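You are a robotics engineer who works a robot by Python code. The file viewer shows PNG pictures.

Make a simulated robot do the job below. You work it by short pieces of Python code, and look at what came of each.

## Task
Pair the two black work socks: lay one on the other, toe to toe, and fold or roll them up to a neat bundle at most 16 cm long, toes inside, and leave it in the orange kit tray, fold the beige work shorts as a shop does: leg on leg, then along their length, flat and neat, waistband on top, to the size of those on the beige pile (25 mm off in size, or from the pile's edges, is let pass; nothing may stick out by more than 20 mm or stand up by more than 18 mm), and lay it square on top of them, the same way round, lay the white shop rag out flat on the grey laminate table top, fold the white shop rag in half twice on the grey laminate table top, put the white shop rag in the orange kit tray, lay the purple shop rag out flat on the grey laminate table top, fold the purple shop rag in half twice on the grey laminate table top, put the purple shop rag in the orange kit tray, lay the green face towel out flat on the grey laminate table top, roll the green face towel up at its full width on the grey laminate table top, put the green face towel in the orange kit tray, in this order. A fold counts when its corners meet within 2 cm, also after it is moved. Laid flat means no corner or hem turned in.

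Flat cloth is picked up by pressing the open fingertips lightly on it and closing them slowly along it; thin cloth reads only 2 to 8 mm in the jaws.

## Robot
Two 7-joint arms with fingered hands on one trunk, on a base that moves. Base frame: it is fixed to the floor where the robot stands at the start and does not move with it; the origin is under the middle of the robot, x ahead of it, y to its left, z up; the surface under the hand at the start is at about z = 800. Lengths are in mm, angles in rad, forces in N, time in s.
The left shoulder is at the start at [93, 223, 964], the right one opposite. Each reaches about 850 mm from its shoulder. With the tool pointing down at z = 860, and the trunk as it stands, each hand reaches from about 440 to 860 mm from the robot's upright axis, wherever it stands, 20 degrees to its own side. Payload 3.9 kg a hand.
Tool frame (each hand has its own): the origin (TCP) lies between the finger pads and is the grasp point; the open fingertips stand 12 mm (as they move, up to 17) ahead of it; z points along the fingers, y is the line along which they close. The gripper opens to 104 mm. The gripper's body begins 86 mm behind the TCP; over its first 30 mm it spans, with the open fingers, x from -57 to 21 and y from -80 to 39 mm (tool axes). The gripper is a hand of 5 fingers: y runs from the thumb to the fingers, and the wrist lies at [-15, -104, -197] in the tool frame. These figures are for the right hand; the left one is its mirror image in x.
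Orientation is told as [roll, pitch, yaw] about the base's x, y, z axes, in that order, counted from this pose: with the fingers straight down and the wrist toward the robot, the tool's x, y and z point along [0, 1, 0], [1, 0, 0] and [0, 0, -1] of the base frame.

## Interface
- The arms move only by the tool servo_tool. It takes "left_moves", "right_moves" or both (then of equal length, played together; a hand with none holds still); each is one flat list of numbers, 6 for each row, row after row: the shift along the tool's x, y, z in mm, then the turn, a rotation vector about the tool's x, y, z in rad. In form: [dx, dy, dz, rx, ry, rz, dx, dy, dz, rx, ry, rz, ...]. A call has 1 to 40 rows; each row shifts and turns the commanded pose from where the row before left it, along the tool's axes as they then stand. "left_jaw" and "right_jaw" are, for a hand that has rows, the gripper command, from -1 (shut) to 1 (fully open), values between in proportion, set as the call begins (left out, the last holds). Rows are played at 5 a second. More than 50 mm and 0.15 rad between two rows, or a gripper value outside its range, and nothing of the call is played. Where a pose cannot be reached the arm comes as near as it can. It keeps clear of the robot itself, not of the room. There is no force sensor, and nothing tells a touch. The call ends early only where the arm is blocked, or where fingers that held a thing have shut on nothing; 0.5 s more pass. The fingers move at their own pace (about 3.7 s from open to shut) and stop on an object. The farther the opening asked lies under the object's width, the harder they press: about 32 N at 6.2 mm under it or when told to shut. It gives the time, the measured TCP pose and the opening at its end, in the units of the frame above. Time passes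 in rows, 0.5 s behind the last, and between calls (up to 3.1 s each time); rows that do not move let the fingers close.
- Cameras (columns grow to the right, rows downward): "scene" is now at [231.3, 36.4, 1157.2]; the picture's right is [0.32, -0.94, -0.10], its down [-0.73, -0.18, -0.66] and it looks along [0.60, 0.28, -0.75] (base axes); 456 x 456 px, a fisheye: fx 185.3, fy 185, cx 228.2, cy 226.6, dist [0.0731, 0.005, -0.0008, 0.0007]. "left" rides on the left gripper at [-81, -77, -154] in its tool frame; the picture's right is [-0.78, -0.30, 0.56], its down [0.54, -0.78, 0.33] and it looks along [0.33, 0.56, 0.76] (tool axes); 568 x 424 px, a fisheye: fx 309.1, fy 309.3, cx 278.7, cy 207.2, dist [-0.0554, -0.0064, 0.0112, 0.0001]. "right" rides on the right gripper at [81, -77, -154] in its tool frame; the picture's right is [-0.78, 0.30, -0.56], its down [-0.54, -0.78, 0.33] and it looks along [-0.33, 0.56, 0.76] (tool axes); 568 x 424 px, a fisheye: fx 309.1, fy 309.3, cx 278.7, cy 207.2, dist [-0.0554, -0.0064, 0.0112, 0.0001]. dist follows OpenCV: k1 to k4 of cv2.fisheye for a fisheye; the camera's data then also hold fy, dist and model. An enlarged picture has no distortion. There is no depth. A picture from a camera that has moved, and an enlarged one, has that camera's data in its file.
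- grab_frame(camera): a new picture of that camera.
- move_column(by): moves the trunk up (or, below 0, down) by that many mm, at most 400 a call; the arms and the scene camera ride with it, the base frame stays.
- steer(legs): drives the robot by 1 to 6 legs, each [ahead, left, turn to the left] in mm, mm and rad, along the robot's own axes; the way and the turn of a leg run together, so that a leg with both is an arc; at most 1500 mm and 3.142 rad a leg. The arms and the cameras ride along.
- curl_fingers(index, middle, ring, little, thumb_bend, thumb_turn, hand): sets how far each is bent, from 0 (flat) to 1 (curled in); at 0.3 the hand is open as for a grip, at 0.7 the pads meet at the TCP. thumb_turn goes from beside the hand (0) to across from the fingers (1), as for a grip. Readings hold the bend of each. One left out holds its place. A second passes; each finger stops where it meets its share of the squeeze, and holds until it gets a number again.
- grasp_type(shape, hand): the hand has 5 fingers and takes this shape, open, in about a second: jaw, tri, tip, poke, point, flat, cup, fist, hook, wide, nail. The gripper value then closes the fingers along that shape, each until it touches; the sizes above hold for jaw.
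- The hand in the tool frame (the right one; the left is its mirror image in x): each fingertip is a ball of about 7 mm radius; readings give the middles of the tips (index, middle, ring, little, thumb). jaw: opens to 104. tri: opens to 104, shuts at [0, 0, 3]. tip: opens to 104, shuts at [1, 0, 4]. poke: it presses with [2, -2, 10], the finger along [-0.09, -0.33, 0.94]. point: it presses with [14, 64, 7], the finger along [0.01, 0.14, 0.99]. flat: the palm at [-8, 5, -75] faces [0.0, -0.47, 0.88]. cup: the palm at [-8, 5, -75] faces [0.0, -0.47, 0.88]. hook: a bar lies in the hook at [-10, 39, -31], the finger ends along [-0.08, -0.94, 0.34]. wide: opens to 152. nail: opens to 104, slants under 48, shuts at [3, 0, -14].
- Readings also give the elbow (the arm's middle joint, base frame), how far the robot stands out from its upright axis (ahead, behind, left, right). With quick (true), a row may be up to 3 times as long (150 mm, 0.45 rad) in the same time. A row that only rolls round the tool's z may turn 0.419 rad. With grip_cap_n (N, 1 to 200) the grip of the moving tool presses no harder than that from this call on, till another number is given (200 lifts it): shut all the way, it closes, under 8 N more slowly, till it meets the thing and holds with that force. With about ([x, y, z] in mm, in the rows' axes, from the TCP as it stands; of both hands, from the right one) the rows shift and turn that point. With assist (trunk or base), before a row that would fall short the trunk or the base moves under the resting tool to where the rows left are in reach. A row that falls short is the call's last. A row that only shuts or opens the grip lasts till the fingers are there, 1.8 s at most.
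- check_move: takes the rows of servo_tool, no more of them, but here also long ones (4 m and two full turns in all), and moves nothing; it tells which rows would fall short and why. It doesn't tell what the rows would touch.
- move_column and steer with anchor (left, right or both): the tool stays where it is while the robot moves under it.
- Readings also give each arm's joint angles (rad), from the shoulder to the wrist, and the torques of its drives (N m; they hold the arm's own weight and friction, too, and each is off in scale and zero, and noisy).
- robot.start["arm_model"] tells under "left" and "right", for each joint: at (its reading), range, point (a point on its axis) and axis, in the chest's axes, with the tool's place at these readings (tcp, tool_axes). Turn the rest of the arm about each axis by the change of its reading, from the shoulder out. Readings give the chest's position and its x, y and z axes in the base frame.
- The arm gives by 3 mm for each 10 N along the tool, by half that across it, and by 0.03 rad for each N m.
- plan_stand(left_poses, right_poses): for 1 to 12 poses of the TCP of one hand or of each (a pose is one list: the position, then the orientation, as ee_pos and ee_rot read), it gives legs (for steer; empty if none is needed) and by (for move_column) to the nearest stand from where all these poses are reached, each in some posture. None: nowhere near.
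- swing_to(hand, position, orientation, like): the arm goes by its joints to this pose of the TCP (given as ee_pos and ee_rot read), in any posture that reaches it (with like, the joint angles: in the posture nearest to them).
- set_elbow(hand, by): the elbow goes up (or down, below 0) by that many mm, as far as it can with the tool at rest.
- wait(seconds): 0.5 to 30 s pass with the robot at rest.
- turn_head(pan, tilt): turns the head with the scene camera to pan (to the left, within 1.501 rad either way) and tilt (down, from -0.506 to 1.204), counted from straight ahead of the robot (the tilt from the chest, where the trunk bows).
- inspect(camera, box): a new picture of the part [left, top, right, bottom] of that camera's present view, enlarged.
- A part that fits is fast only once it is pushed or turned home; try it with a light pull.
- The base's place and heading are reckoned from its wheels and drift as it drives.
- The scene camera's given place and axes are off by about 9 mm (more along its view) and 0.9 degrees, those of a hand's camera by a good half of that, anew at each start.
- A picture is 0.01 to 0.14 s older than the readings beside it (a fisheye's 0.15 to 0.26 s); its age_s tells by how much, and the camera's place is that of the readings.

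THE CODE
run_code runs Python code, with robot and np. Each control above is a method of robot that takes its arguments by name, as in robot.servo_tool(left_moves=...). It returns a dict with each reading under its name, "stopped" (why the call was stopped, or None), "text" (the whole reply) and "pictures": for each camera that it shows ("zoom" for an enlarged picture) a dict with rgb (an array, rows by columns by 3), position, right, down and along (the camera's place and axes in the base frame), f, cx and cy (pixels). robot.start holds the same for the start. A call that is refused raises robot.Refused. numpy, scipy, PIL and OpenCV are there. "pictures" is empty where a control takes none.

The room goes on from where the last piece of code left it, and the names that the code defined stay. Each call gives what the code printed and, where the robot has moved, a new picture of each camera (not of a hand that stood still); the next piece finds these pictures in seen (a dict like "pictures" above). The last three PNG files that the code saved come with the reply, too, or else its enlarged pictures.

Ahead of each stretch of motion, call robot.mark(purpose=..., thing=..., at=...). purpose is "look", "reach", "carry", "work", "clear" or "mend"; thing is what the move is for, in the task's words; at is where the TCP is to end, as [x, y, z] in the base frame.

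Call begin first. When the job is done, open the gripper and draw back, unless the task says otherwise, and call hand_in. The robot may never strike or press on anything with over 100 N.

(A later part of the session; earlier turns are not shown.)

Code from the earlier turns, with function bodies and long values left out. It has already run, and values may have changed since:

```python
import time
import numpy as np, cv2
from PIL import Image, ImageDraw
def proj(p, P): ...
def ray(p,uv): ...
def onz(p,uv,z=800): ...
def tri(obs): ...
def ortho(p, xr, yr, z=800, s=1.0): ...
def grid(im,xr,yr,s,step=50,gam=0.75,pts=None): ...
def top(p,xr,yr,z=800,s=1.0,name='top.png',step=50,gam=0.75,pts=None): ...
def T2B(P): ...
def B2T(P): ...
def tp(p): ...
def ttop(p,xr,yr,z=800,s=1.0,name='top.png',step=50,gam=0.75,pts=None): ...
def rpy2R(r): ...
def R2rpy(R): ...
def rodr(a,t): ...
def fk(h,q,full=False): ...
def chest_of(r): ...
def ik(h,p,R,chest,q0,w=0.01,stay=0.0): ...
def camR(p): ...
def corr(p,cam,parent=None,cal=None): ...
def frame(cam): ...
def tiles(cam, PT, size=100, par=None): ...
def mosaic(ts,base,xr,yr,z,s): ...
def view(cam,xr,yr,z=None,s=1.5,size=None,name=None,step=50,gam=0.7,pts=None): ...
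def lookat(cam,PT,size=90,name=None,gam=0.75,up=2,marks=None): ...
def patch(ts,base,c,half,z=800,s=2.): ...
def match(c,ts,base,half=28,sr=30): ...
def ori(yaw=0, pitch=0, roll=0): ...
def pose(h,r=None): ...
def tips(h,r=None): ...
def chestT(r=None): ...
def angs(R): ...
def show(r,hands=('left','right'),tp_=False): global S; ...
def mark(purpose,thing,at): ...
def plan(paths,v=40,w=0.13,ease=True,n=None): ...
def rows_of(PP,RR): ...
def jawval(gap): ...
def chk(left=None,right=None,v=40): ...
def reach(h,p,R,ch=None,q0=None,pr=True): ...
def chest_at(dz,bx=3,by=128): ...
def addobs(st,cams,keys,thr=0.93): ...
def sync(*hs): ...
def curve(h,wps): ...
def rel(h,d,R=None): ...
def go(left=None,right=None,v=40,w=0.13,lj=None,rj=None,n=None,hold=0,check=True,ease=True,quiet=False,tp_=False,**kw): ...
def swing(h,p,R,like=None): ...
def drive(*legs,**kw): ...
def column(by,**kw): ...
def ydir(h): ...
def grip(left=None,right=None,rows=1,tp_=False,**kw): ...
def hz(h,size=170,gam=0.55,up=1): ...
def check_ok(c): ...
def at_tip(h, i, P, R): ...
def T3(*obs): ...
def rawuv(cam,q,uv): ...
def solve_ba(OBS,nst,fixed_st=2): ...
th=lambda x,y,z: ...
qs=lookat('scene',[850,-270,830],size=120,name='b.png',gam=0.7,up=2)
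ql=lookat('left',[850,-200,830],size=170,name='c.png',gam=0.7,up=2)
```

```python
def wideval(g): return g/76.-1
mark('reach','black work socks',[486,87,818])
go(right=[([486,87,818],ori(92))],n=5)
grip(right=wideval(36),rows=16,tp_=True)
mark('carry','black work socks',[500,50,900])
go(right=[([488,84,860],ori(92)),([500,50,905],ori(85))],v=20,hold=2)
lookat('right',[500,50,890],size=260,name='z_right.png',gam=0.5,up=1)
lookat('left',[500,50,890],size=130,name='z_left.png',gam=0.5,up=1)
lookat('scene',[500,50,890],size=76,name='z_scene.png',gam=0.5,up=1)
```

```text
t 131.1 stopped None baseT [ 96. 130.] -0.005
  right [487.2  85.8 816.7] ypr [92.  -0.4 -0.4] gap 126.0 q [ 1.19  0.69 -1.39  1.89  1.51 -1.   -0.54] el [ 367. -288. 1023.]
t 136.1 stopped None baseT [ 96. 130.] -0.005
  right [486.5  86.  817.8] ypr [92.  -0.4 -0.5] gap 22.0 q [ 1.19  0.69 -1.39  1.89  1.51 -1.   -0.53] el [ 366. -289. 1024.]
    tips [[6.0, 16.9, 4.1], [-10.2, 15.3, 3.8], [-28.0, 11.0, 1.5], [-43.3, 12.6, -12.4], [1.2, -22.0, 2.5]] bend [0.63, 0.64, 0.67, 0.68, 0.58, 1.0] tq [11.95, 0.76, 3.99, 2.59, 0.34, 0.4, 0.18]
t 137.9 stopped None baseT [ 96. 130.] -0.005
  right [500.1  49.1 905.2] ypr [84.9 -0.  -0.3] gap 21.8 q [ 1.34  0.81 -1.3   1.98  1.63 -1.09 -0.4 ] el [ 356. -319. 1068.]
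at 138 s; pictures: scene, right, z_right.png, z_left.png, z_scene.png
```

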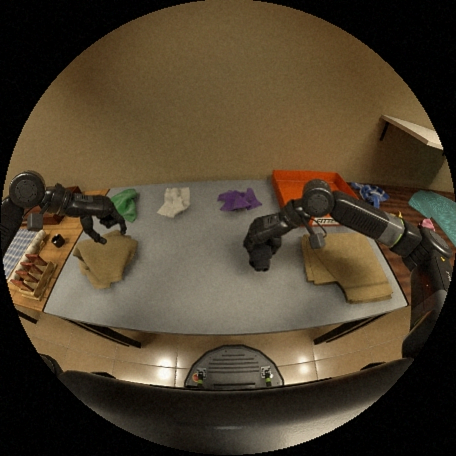

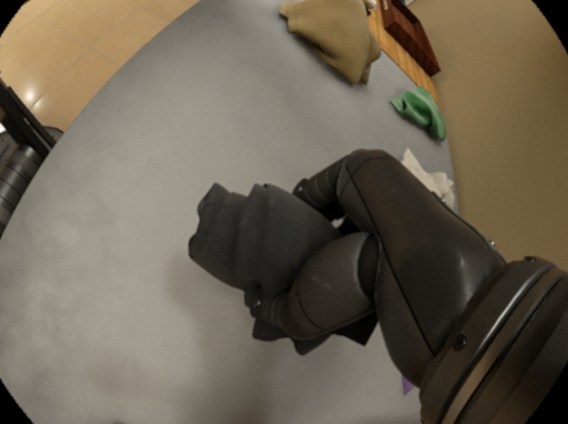

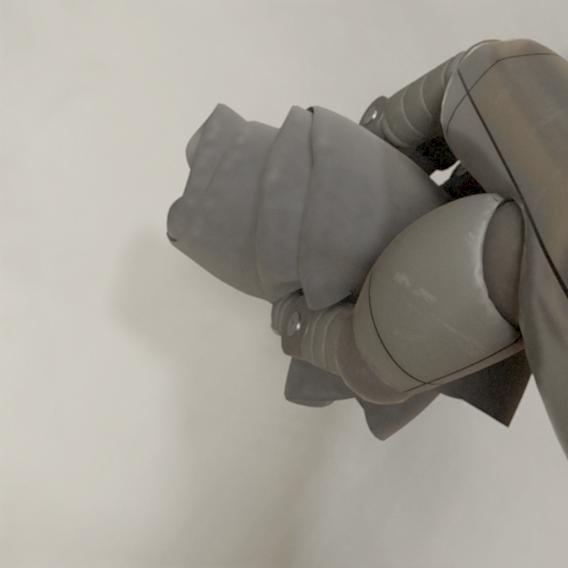

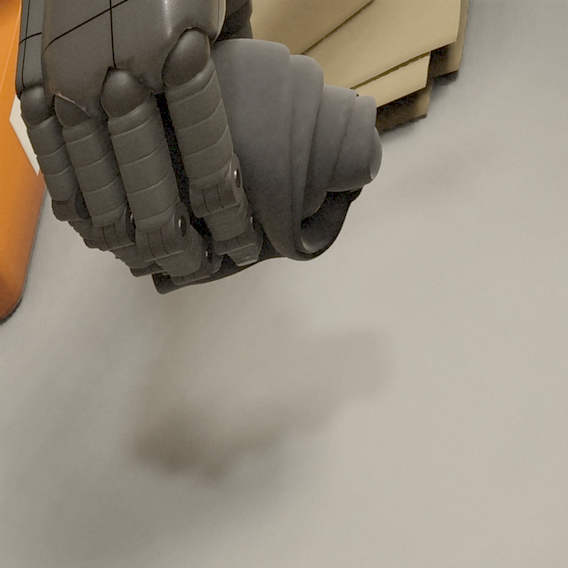

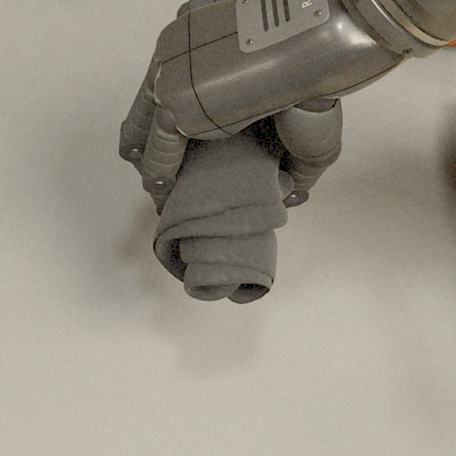

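```python
mark('carry','black work socks',[785,-372,822])
go(right=[([600,-130,950],ori(45)),([760,-340,935],ori(-5)),([785,-372,880],ori(-12)),([785,-372,822],ori(-12))],v=40)
mark('clear','black work socks',[740,-330,950])
grip(right=wideval(108),rows=12,tp_=True)
go(right=[([785,-372,900],ori(-12)),([720,-310,960],ori(0)),([600,-200,990],ori(20))],v=35,hold=2)
qs=lookat('scene',[800,-350,830],size=76,name='b.png',gam=0.6,up=2)
qr=lookat('right',[800,-350,830],size=150,name='c.png',gam=0.6,up=1)
```

```text
t 142.5 stopped None baseT [ 96. 130.] -0.005
  right [ 785.8 -373.4  824.4] ypr [-12.1   0.1  -0.2] gap 21.6 q [ 1.36  0.63 -1.18  0.4   1.31 -0.8  -0.06] el [ 394. -272. 1065.]
    right stands off its aim by [ 0.8 -1.4  2.4]
t 145.8 stopped None baseT [ 96. 130.] -0.005
  right [ 785.8 -373.4  823.7] ypr [-12.1   0.1  -0.2] gap 107.1 q [ 1.36  0.63 -1.18  0.4   1.31 -0.8  -0.06] el [ 394. -272. 1065.]
    tips [[5.5, 59.7, 1.4], [-10.7, 60.8, 3.1], [-27.6, 60.7, -1.0], [-43.0, 59.2, -20.9], [-0.2, -61.0, 0.8]] bend [0.3, 0.29, 0.29, 0.27, 0.33, 0.97] tq [17.28, 2.07, 0.88, 2.56, 0.21, 0.75, 0.23]
t 148.7 stopped None baseT [ 96. 130.] -0.005
  right [ 599.7 -200.5  990.8] ypr [19.9  0.3 -0.5] gap 107.2 q [ 1.48  1.24 -1.21  1.85  1.41 -1.16  0.26] el [ 249. -398. 1123.]
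at 149 s; pictures: scene, right, b.png, c.png
```

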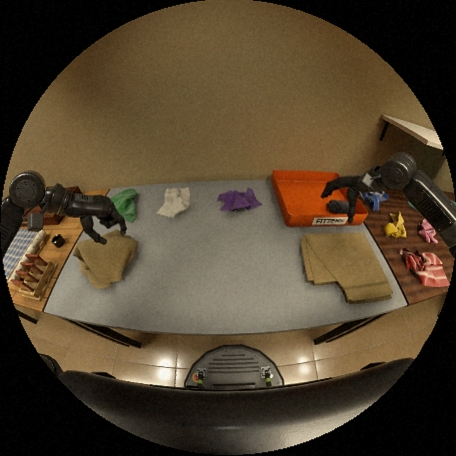

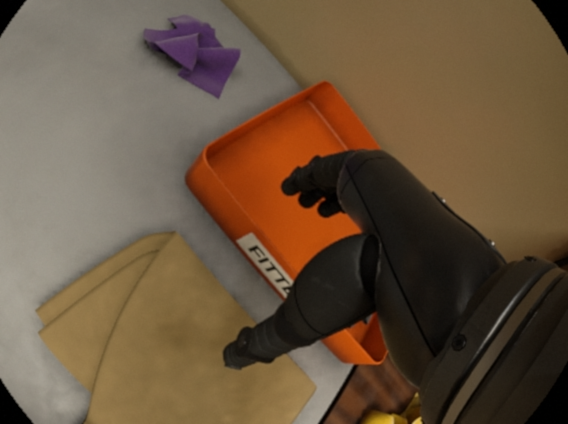

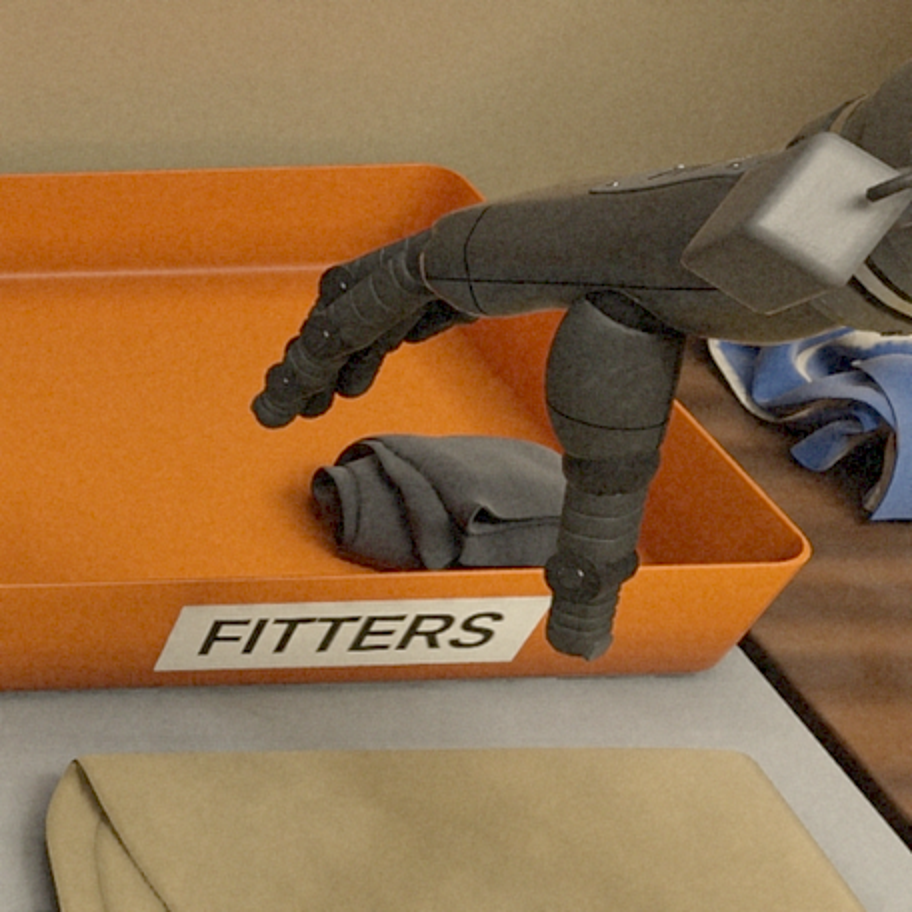

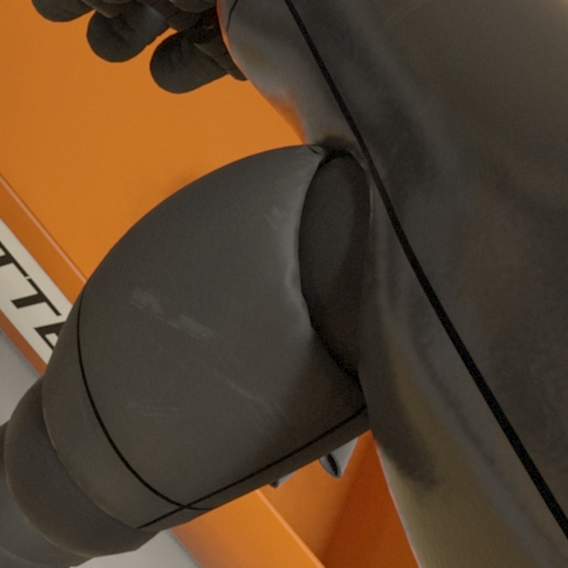

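```python
qs=lookat('scene',[520,-290,820],size=120,name='a.png',gam=0.7,up=2)
qr=lookat('right',[540,-230,820],size=330,name='b.png',gam=0.7,up=2)
q3=lookat('scene',[560,620,830],size=90,name='c.png',gam=0.7,up=2)
```

```text
at 149 s; pictures: a.png, b.png, c.png
```

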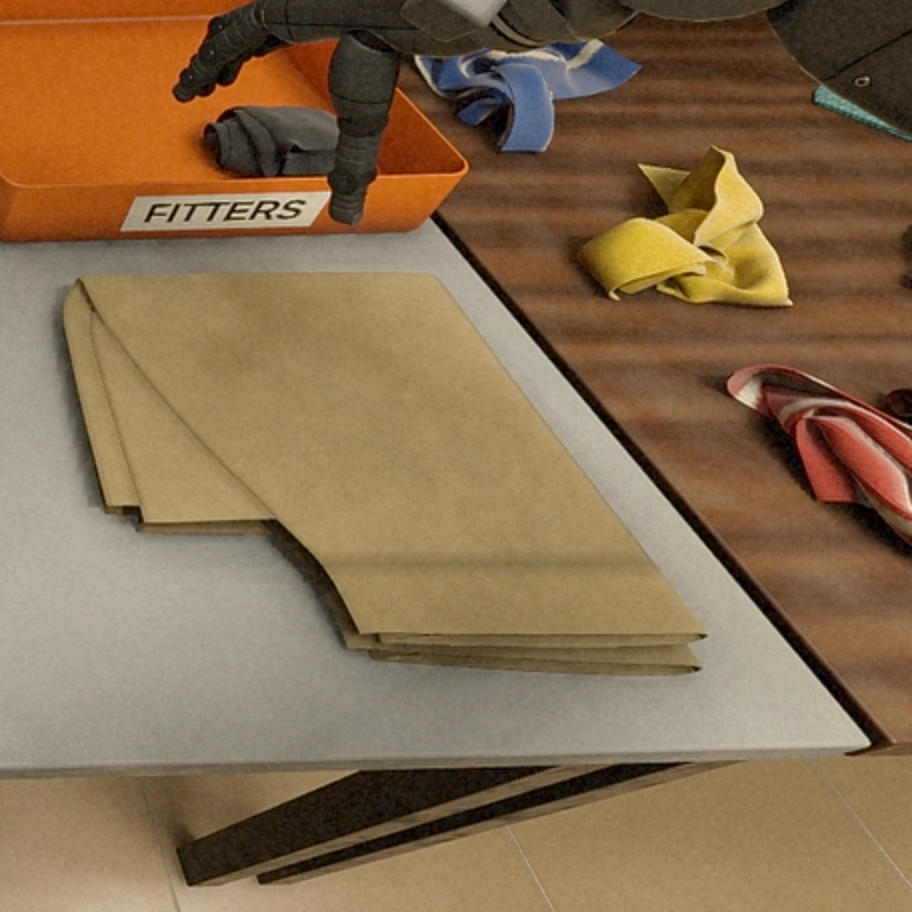

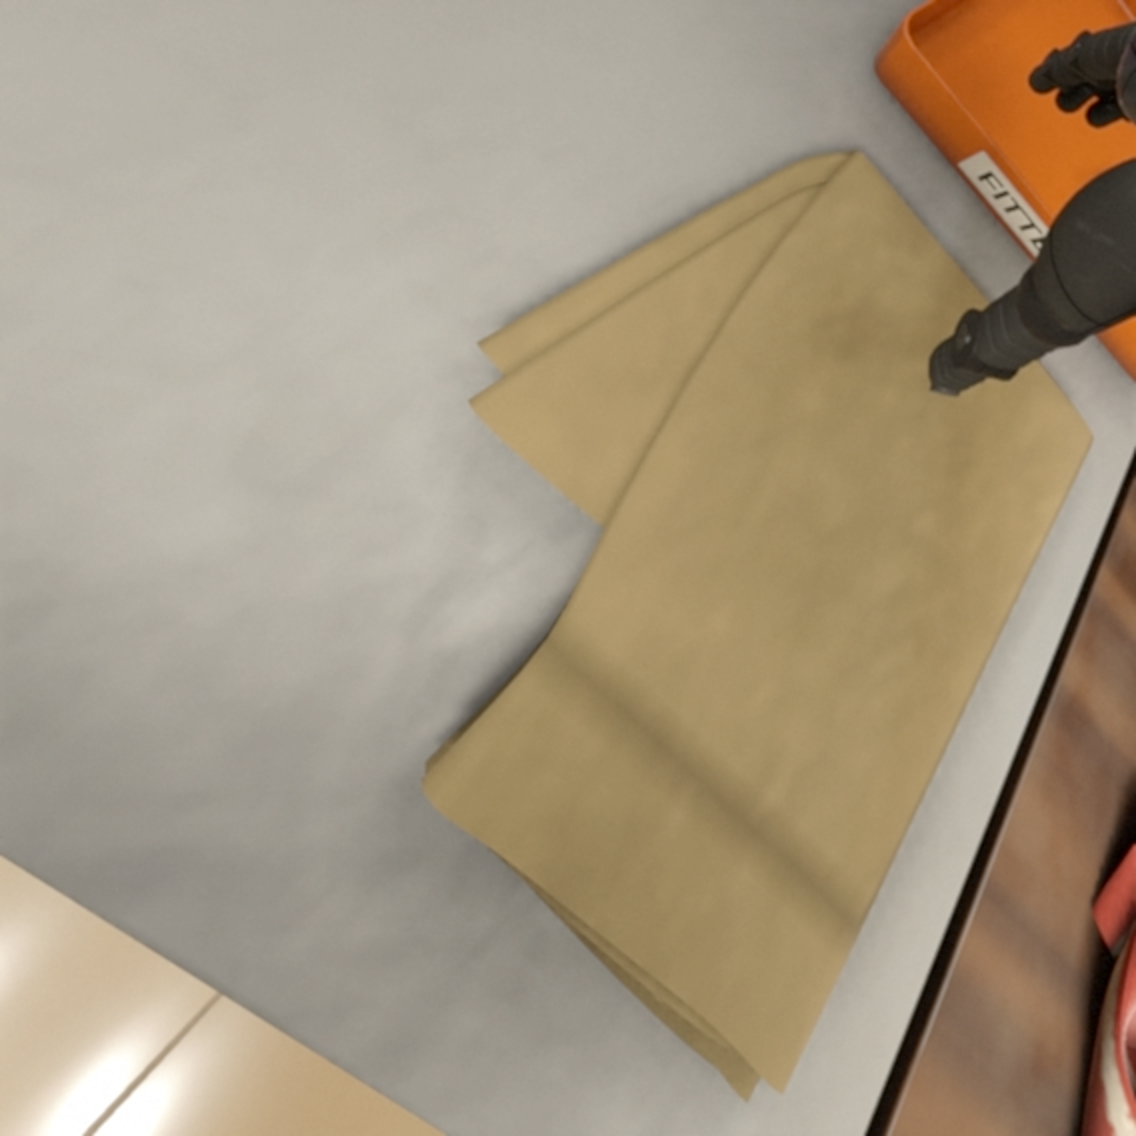

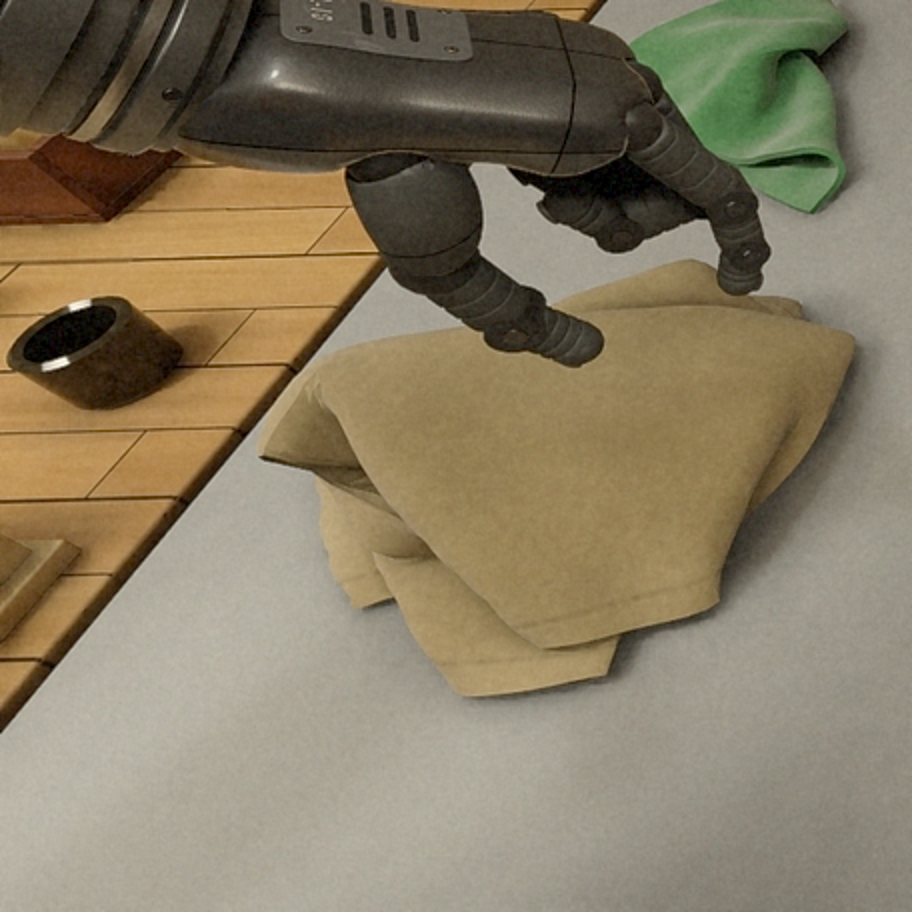

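```python
PILE={}
for k,a,b in(('foldL',(80,279),(858,151)),('foldR',(438,277),(1092,437)),('waistR',(707,635),(783,1093)),('waistL',(359,634),(424,785)),('hem_top',(141,522),(469,402)),('hem_2',(105,506),(478,344)),('waistR2',(701,669),(749,1101)),('step',(325,566),(548,637))):
    print(k,end=' '); PILE[k]=T3((qs,a),(qr,b))
view('scene',(330,720),(-500,-80),z=822,s=2.2,name='a.png',step=20)
view('right',(330,720),(-500,-80),z=822,s=2.2,name='b.png',step=20)
```

```text
foldL [ 632.7 -144.4  826.3] [0.7 0.7]
foldR [ 618.  -408.6  837.4] [0.2 0.2]
waistR [ 360.3 -410.5  829.7] [0.9 0.9]
waistL [ 365.6 -223.1  824.8] [2.3 2.3]
hem_top [ 435.8 -125.4  820.6] [2.3 2.3]
hem_2 [ 448.7 -107.4  817.2] [1.8 1.8]
waistR2 [ 347.6 -411.3  812.5] [1. 1.]
step [ 404.4 -220.1  827. ] [0.5 0.5]
at 149 s; pictures: a.png, b.png
```

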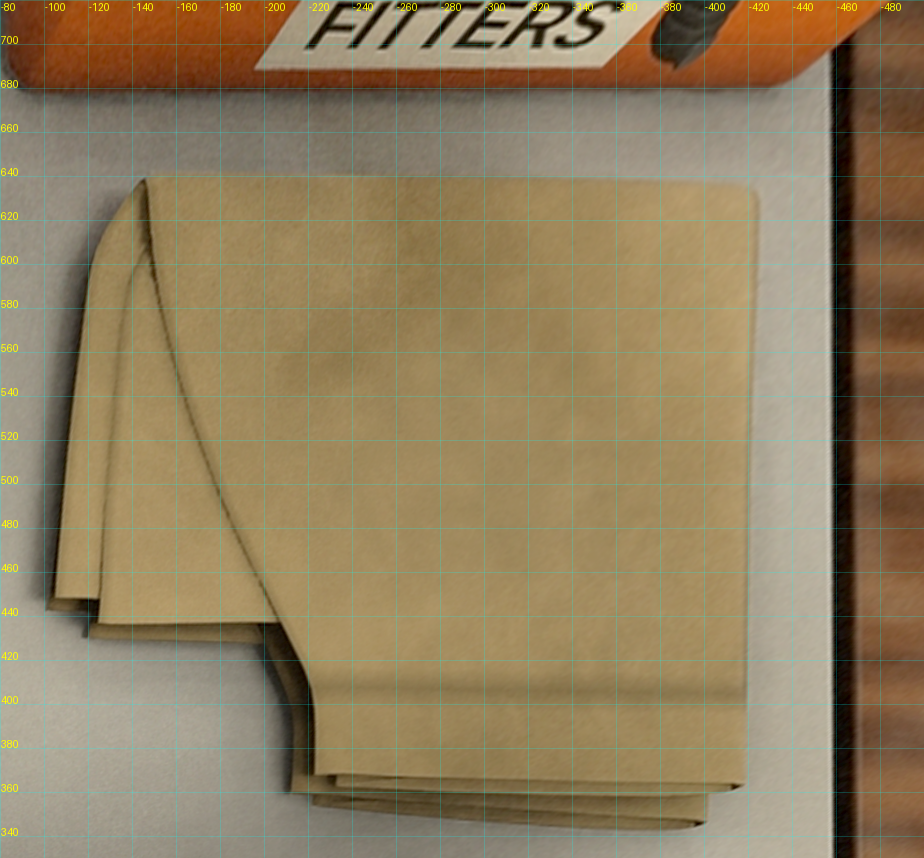

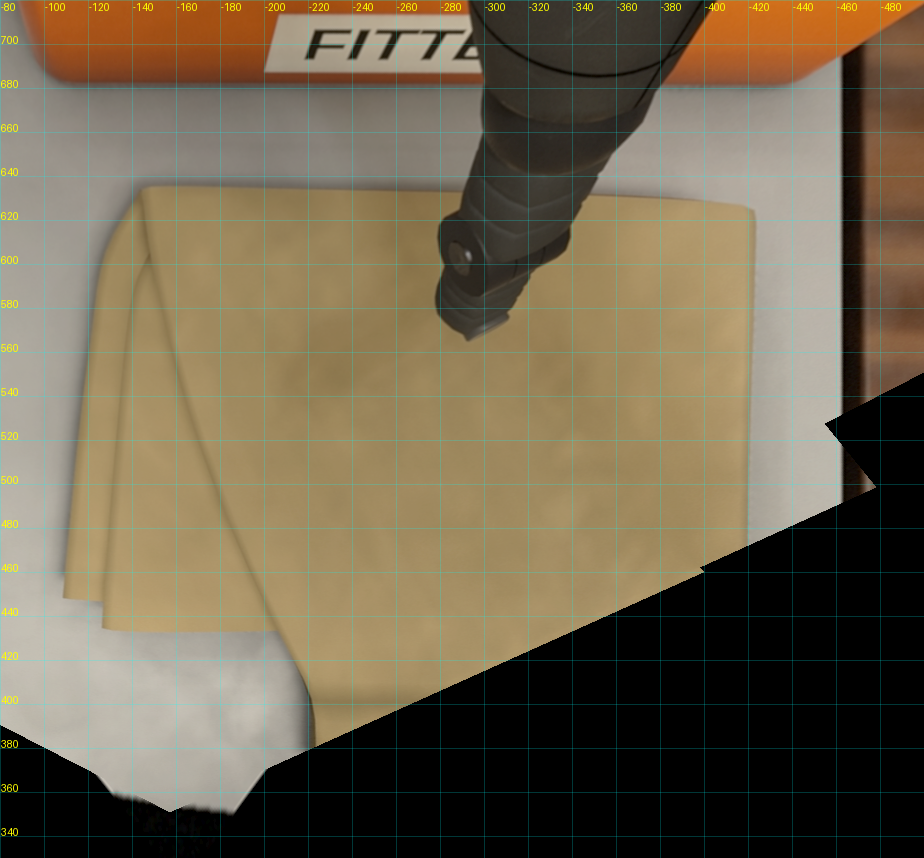

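```python
mark('reach','beige work shorts',[480,690,1020])
drive([0,260,0])
show(robot.grasp_type(shape='tip',hand='right'),('right',))
q3=lookat('scene',[560,620,830],size=100,name='a.png',gam=0.7,up=2)
ql=lookat('left',[560,620,830],size=300,name='b.png',gam=0.7,up=2)
```

```text
t 151.1 stopped None baseT [103. 392.] -0.004
  left [ 483.7  692.4 1018.6] ypr [-55.2   0.1  -0.3] gap 41.8 q [ 1.03  1.41 -0.62  2.06  1.87 -1.31 -0.33] el [ 195.  936. 1112.]
  right [602.   63.1 990.9] ypr [19.9  0.3 -0.3] gap 107.2 q [ 1.48  1.24 -1.21  1.85  1.41 -1.16  0.26] el [ 252. -135. 1123.]
t 152.0 stopped None baseT [103. 392.] -0.004
  right [602.   62.2 990.6] ypr [19.9  0.3 -0.3] gap 99.2 q [ 1.48  1.24 -1.21  1.85  1.41 -1.16  0.26] el [ 251. -135. 1123.]
at 152 s; pictures: scene, right, left, a.png, b.png
```

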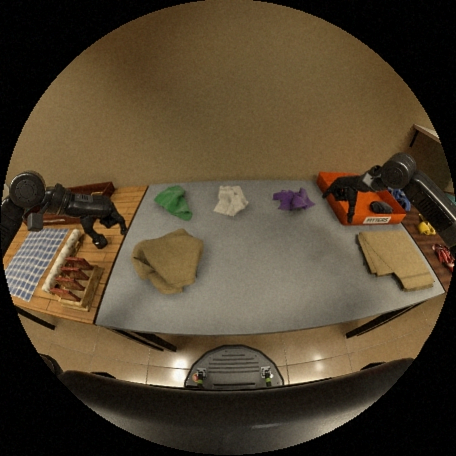

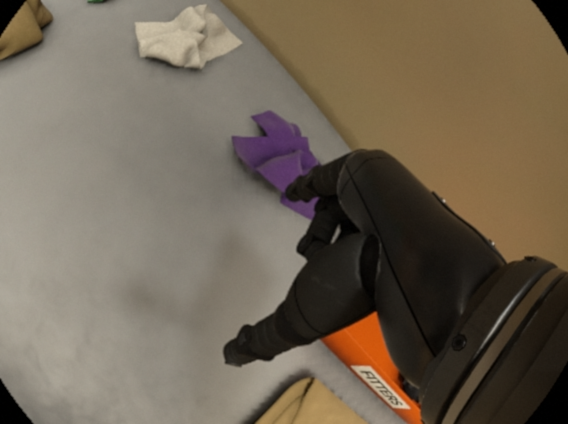

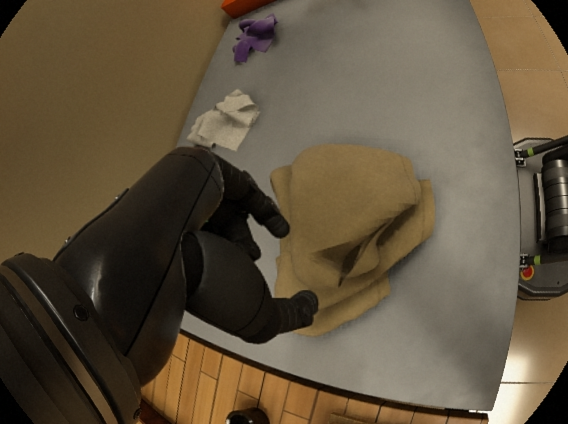

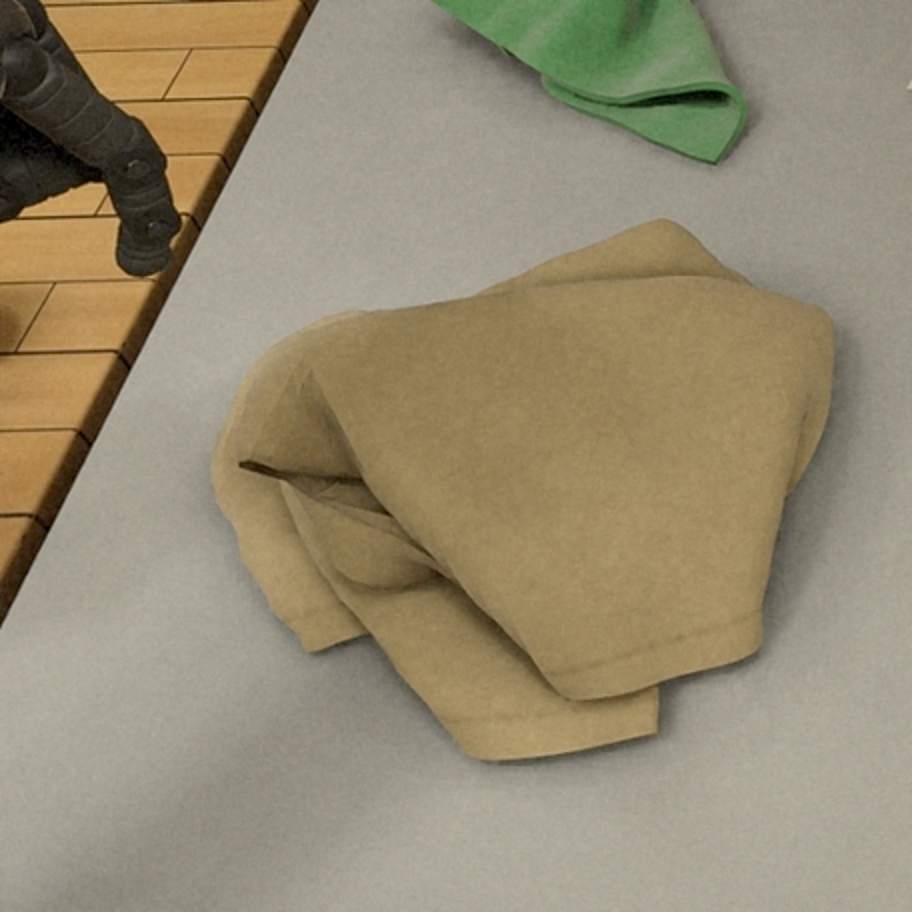

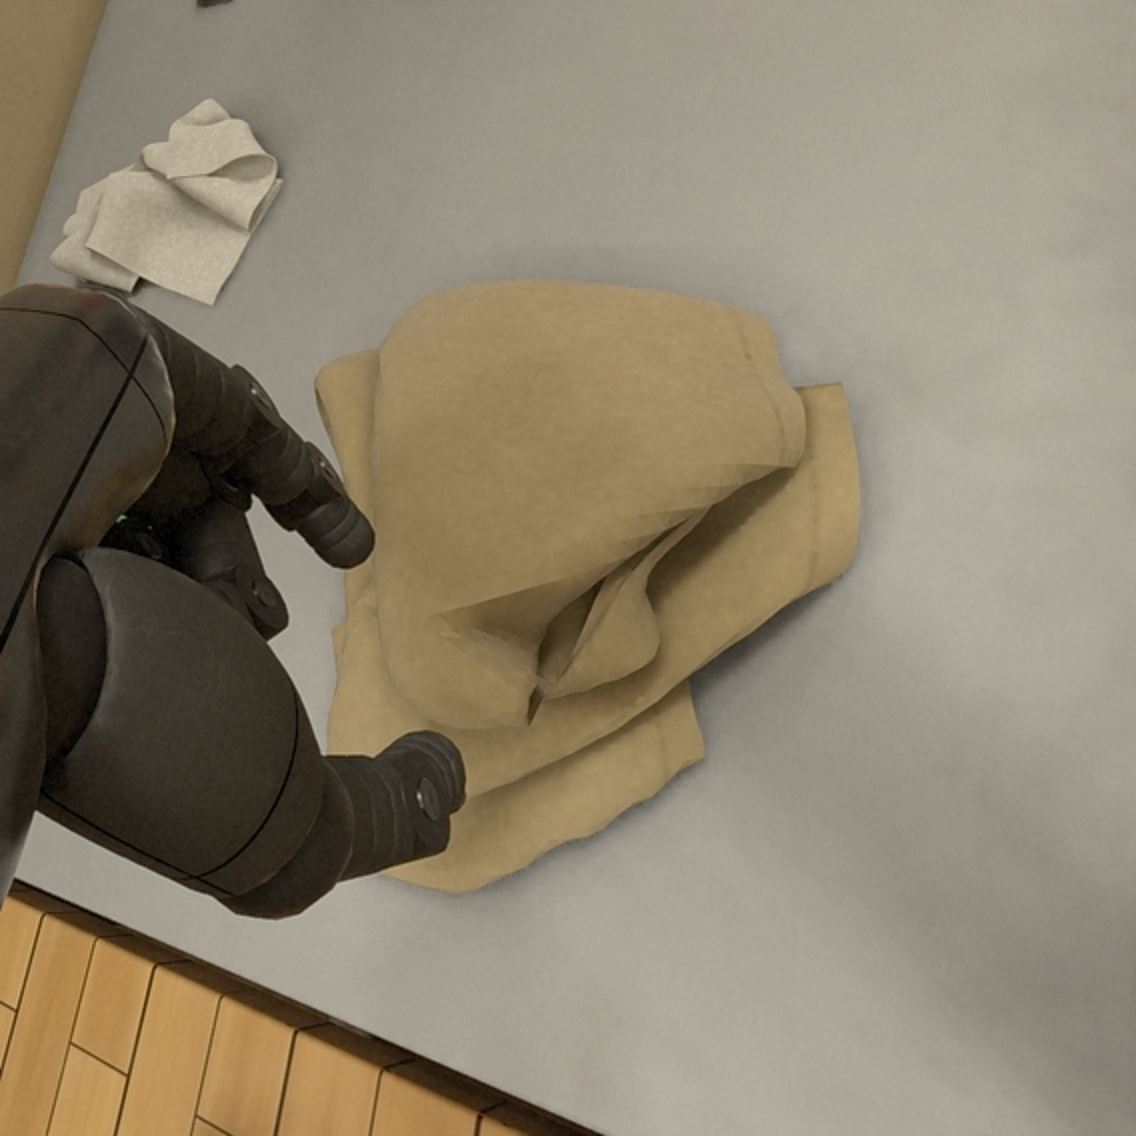

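```python
X=T3((q3,(240,465)),(ql,(531,722)))
T3((q3,(657,733)),(ql,(842,383))); T3((q3,(310,652)),(ql,(702,757)))
def enh(q,name):
    im=q['rgb'].astype(np.uint8); l=cv2.cvtColor(im,cv2.COLOR_RGB2LAB); l[...,0]=cv2.createCLAHE(3.0,(4,4)).apply(cv2.GaussianBlur(l[...,0],(0,0),1.2)); Image.fromarray(cv2.cvtColor(l,cv2.COLOR_LAB2RGB)).save(name)
qa=lookat('scene',[545,640,850],size=56,name='a.png',gam=0.7,up=2); enh(qa,'a.png')
qb=lookat('left',[545,640,850],size=130,name='b.png',gam=0.7,up=2); enh(qb,'b.png')
```

```text
[506.2 696.1 886.2] [0.3 0.3]
[433.4 544.4 807.1] [0.8 0.8]
[474.4 693.3 797.9] [0.5 0.5]
at 152 s; pictures: a.png, b.png
```

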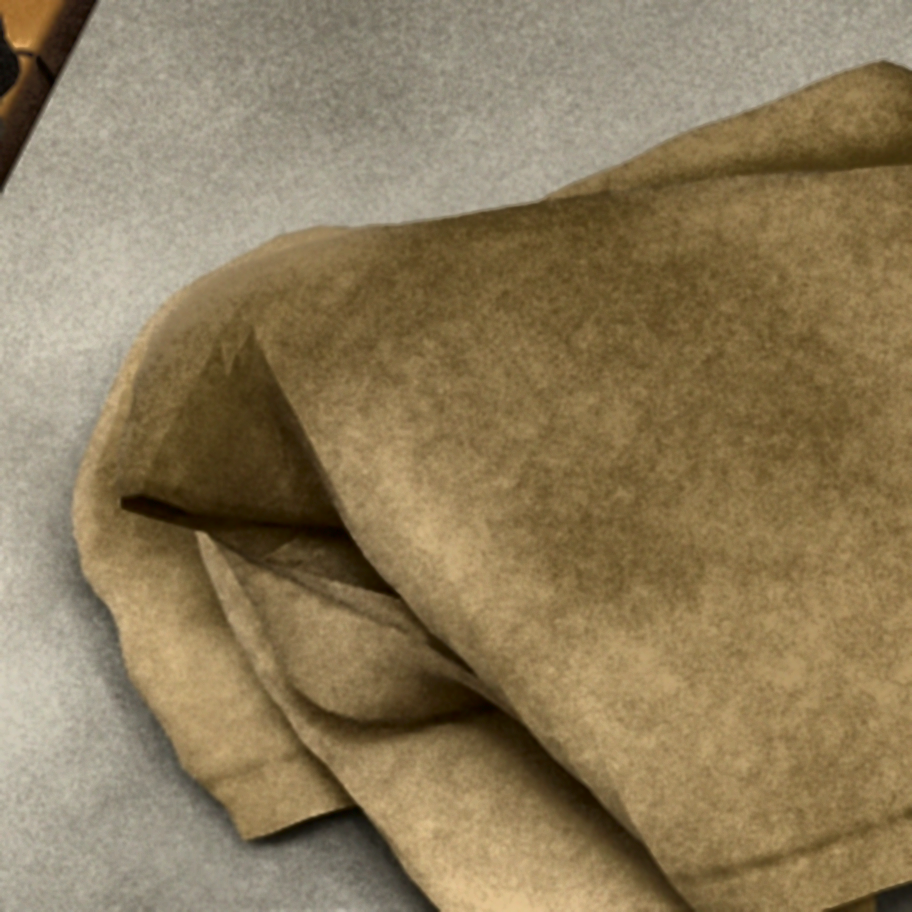

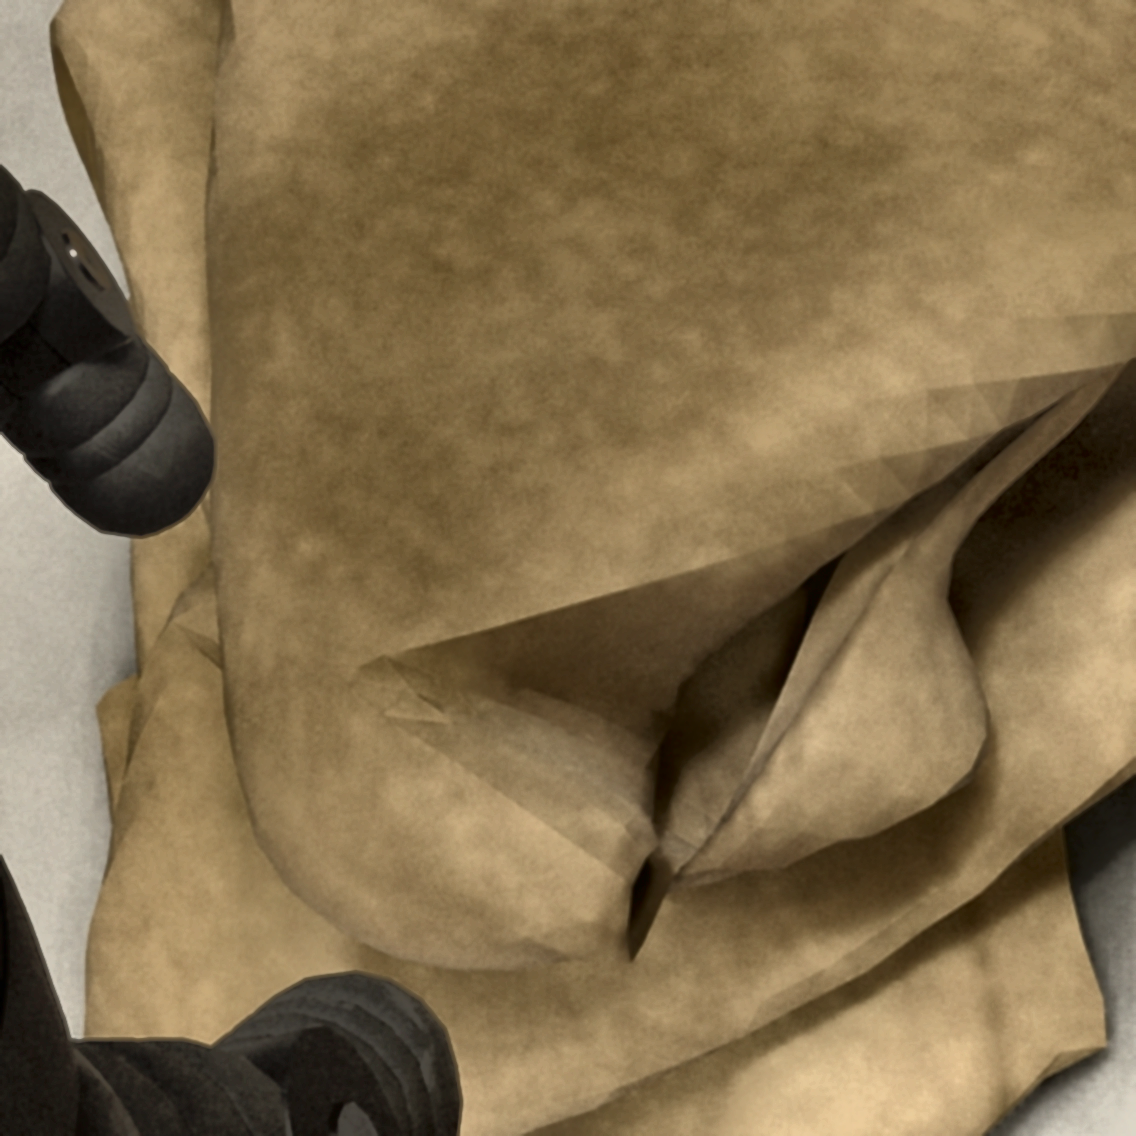

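```python
lib8 = r'''
def hmap(cams,xr,yr,zs,s=1.0,win=15,name='h.png',sizes=None):
    G=np.array([[x,y,z] for x in np.linspace(*xr,12) for y in np.linspace(*yr,12) for z in (zs[0],zs[-1])])
    TS=[tiles(c,G,(sizes or {}).get(c,80 if c=='scene' else 200)) for c in cams]
    sc=[]; ims=[]
    for z in zs:
        I=[mosaic(ts,b,xr,yr,z,s) for ts,b in TS]; ims.append(I[0])
        g=[cv2.GaussianBlur(np.log(i.astype(np.float32).mean(2)+10),(0,0),1.0*s) for i in I]
        g=[a-cv2.GaussianBlur(a,(0,0),8*s) for a in g]; B=lambda a: cv2.GaussianBlur(a,(0,0),win*s/2.5)
        sc.append(B(g[0]*g[1])/np.sqrt((B(g[0]**2)+1e-5)*(B(g[1]**2)+1e-5)))
    sc=np.array(sc); k=sc.argmax(0); Z=np.array(zs)[k]; C=sc.max(0)
    T=np.take_along_axis(np.array(ims),k[None,...,None],0)[0]
    col=cv2.applyColorMap(((Z-zs[0])/(zs[-1]-zs[0])*255).astype(np.uint8),cv2.COLORMAP_TURBO)[...,::-1]*(C>0.4)[...,None]
    a=grid(col.astype(np.uint8),xr,yr,s,50,1.0); b=grid(T,xr,yr,s,50,0.7)
    D=ImageDraw.Draw(a)
    for i in range(int(20*s),Z.shape[0],int(30*s)):
        for j in range(int(20*s),Z.shape[1],int(30*s)):
            if C[i,j]>0.4: D.text((j-6,i-5),str(int(Z[i,j]-800)),fill=(255,255,255))
    O=Image.new('RGB',(a.width*2,a.height)); O.paste(a,(0,0)); O.paste(b,(a.width,0)); O.save(name); return Z,C
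def T3(*obs):
    X,e=tri(obs); print(X.round(1),np.round(e,1)); return X
def enh(q,name):
    im=q['rgb'].astype(np.uint8); l=cv2.cvtColor(im,cv2.COLOR_RGB2LAB); l[...,0]=cv2.createCLAHE(3.0,(4,4)).apply(cv2.GaussianBlur(l[...,0],(0,0),1.2)); Image.fromarray(cv2.cvtColor(l,cv2.COLOR_LAB2RGB)).save(name)
'''
open('lib8.py','w').write(lib8); exec(lib8)
t0=time.time()
Z,C=hmap(['scene','left'],(410,720),(460,780),list(range(798,920,2)),s=2.0); print(time.time()-t0)
```

```text
18.193716526031494
at 152 s; pictures: h.png
```

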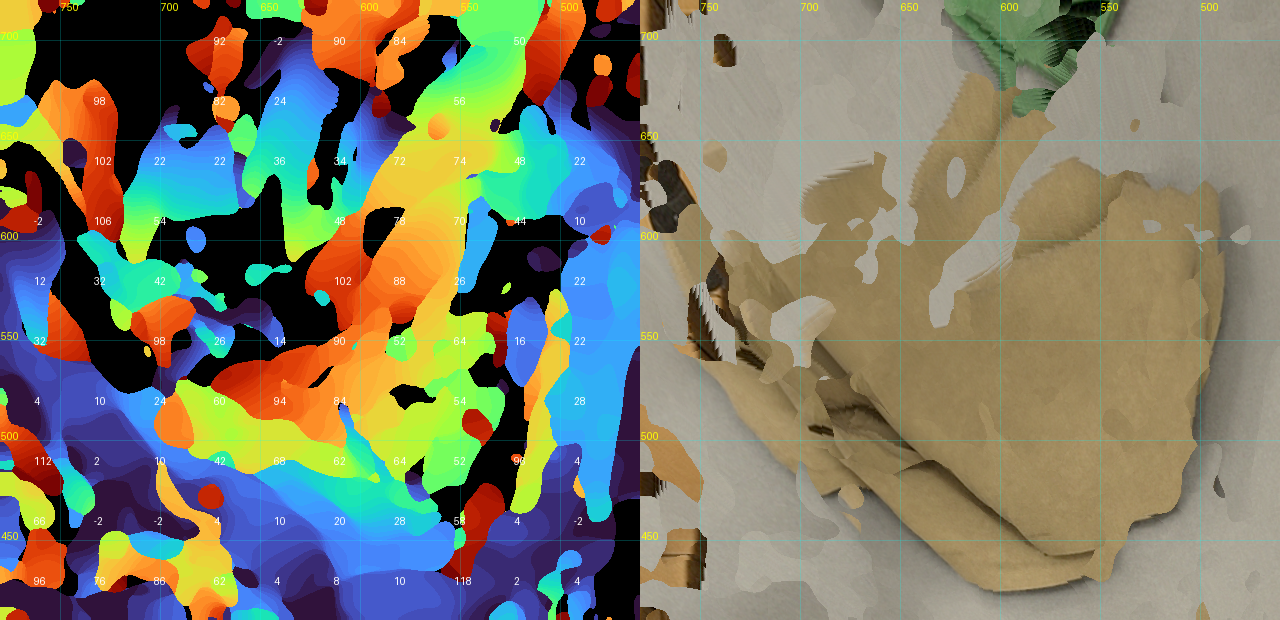

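```python
reach('left',[522,680,876],ori(-10))
mark('reach','beige work shorts',[522,680,876])
go(left=[([515,684,940],ori(-15)),([522,680,876],ori(-10))],lj=jawval(76),v=25,hold=2)
hz('left',size=220,gam=0.7)
lookat('scene',[522,680,876],size=76,name='a.png',gam=0.7,up=1)
```

```text
left [522 680 876] [-10.  -0.   0.] q [ 0.94  1.34 -1.03  2.23  0.92 -1.06  0.8 ] err 0.0 0.0 el [ 208.  928. 1085.]
t 155.1 stopped None baseT [103. 392.] -0.004
  left [521.7 680.8 876.7] ypr [-10.1  -0.1  -0.1] gap 76.9 q [ 0.77  1.31 -0.83  2.23  0.92 -1.11  0.76] el [ 207.  927. 1069.]
at 156 s; pictures: scene, left, z_left.png, a.png
```

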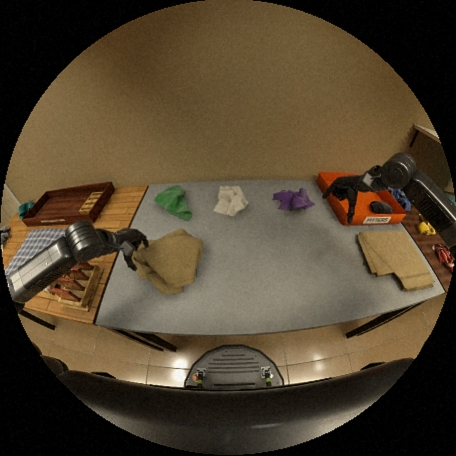

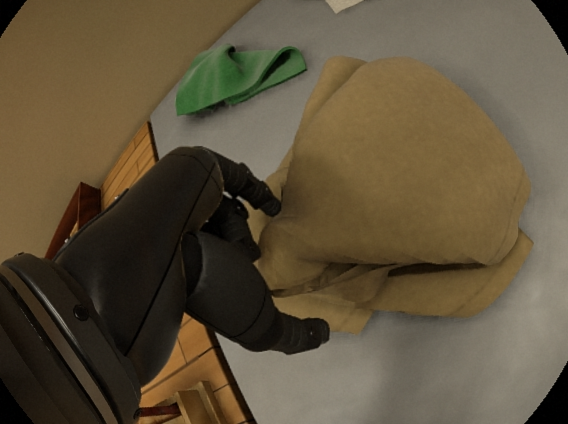

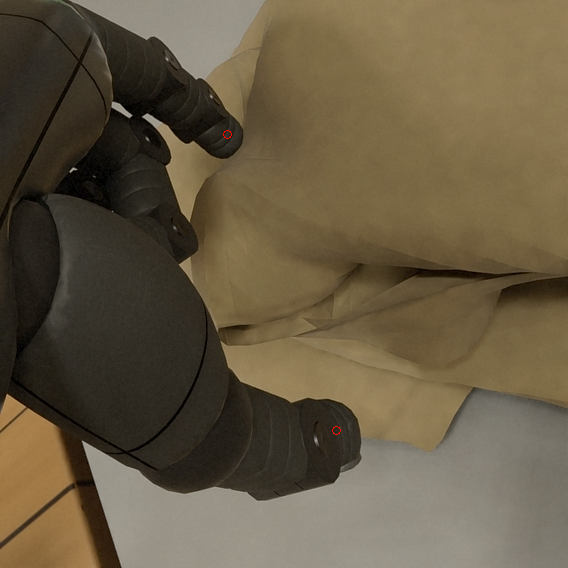

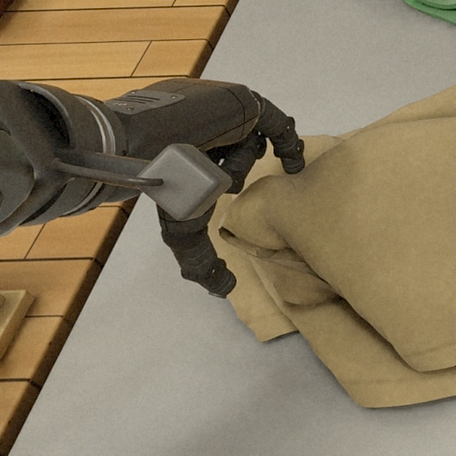

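```python
go(left=[rel('left',[-2,-3,-10])],n=10,lj=-1,hold=5,ease=False,tp_=True,grip_cap_n=24)
hz('left',size=220,gam=0.7)
mark('work','beige work shorts',[540,600,1000])
go(left=[([530,650,950],ori(-15,5)),([545,600,1020],ori(-25,15))],v=30,hold=2)
lookat('scene',[545,600,920],size=130,name='a.png',gam=0.7,up=2)
```

```text
t 159.1 stopped None baseT [103. 392.] -0.004
  left [520.4 678.2 866.9] ypr [-10.1  -0.2  -0.1] gap 0.0 q [ 0.75  1.3  -0.84  2.23  0.88 -1.1   0.78] el [ 206.  926. 1065.]
    tips [[-2.3, 4.8, 4.9], [9.5, -3.0, -50.1], [24.8, -7.1, -57.2], [35.5, -7.4, -64.1], [-1.2, -10.1, 3.8]] bend [0.67, 0.95, 0.96, 0.97, 0.7, 1.0] tq [7.95, 5.79, 5.57, 2.24, -0.58, 0.79, -0.02]
t 161.9 stopped None baseT [103. 392.] -0.004
  left [ 545.8  600.5 1020.1] ypr [-24.9  15.   -0.1] gap 0.0 q [ 1.06  1.18 -0.71  2.3   1.11 -1.19  0.61] el [ 256.  913. 1073.]
at 162 s; pictures: scene, left, z_left.png, a.png
```

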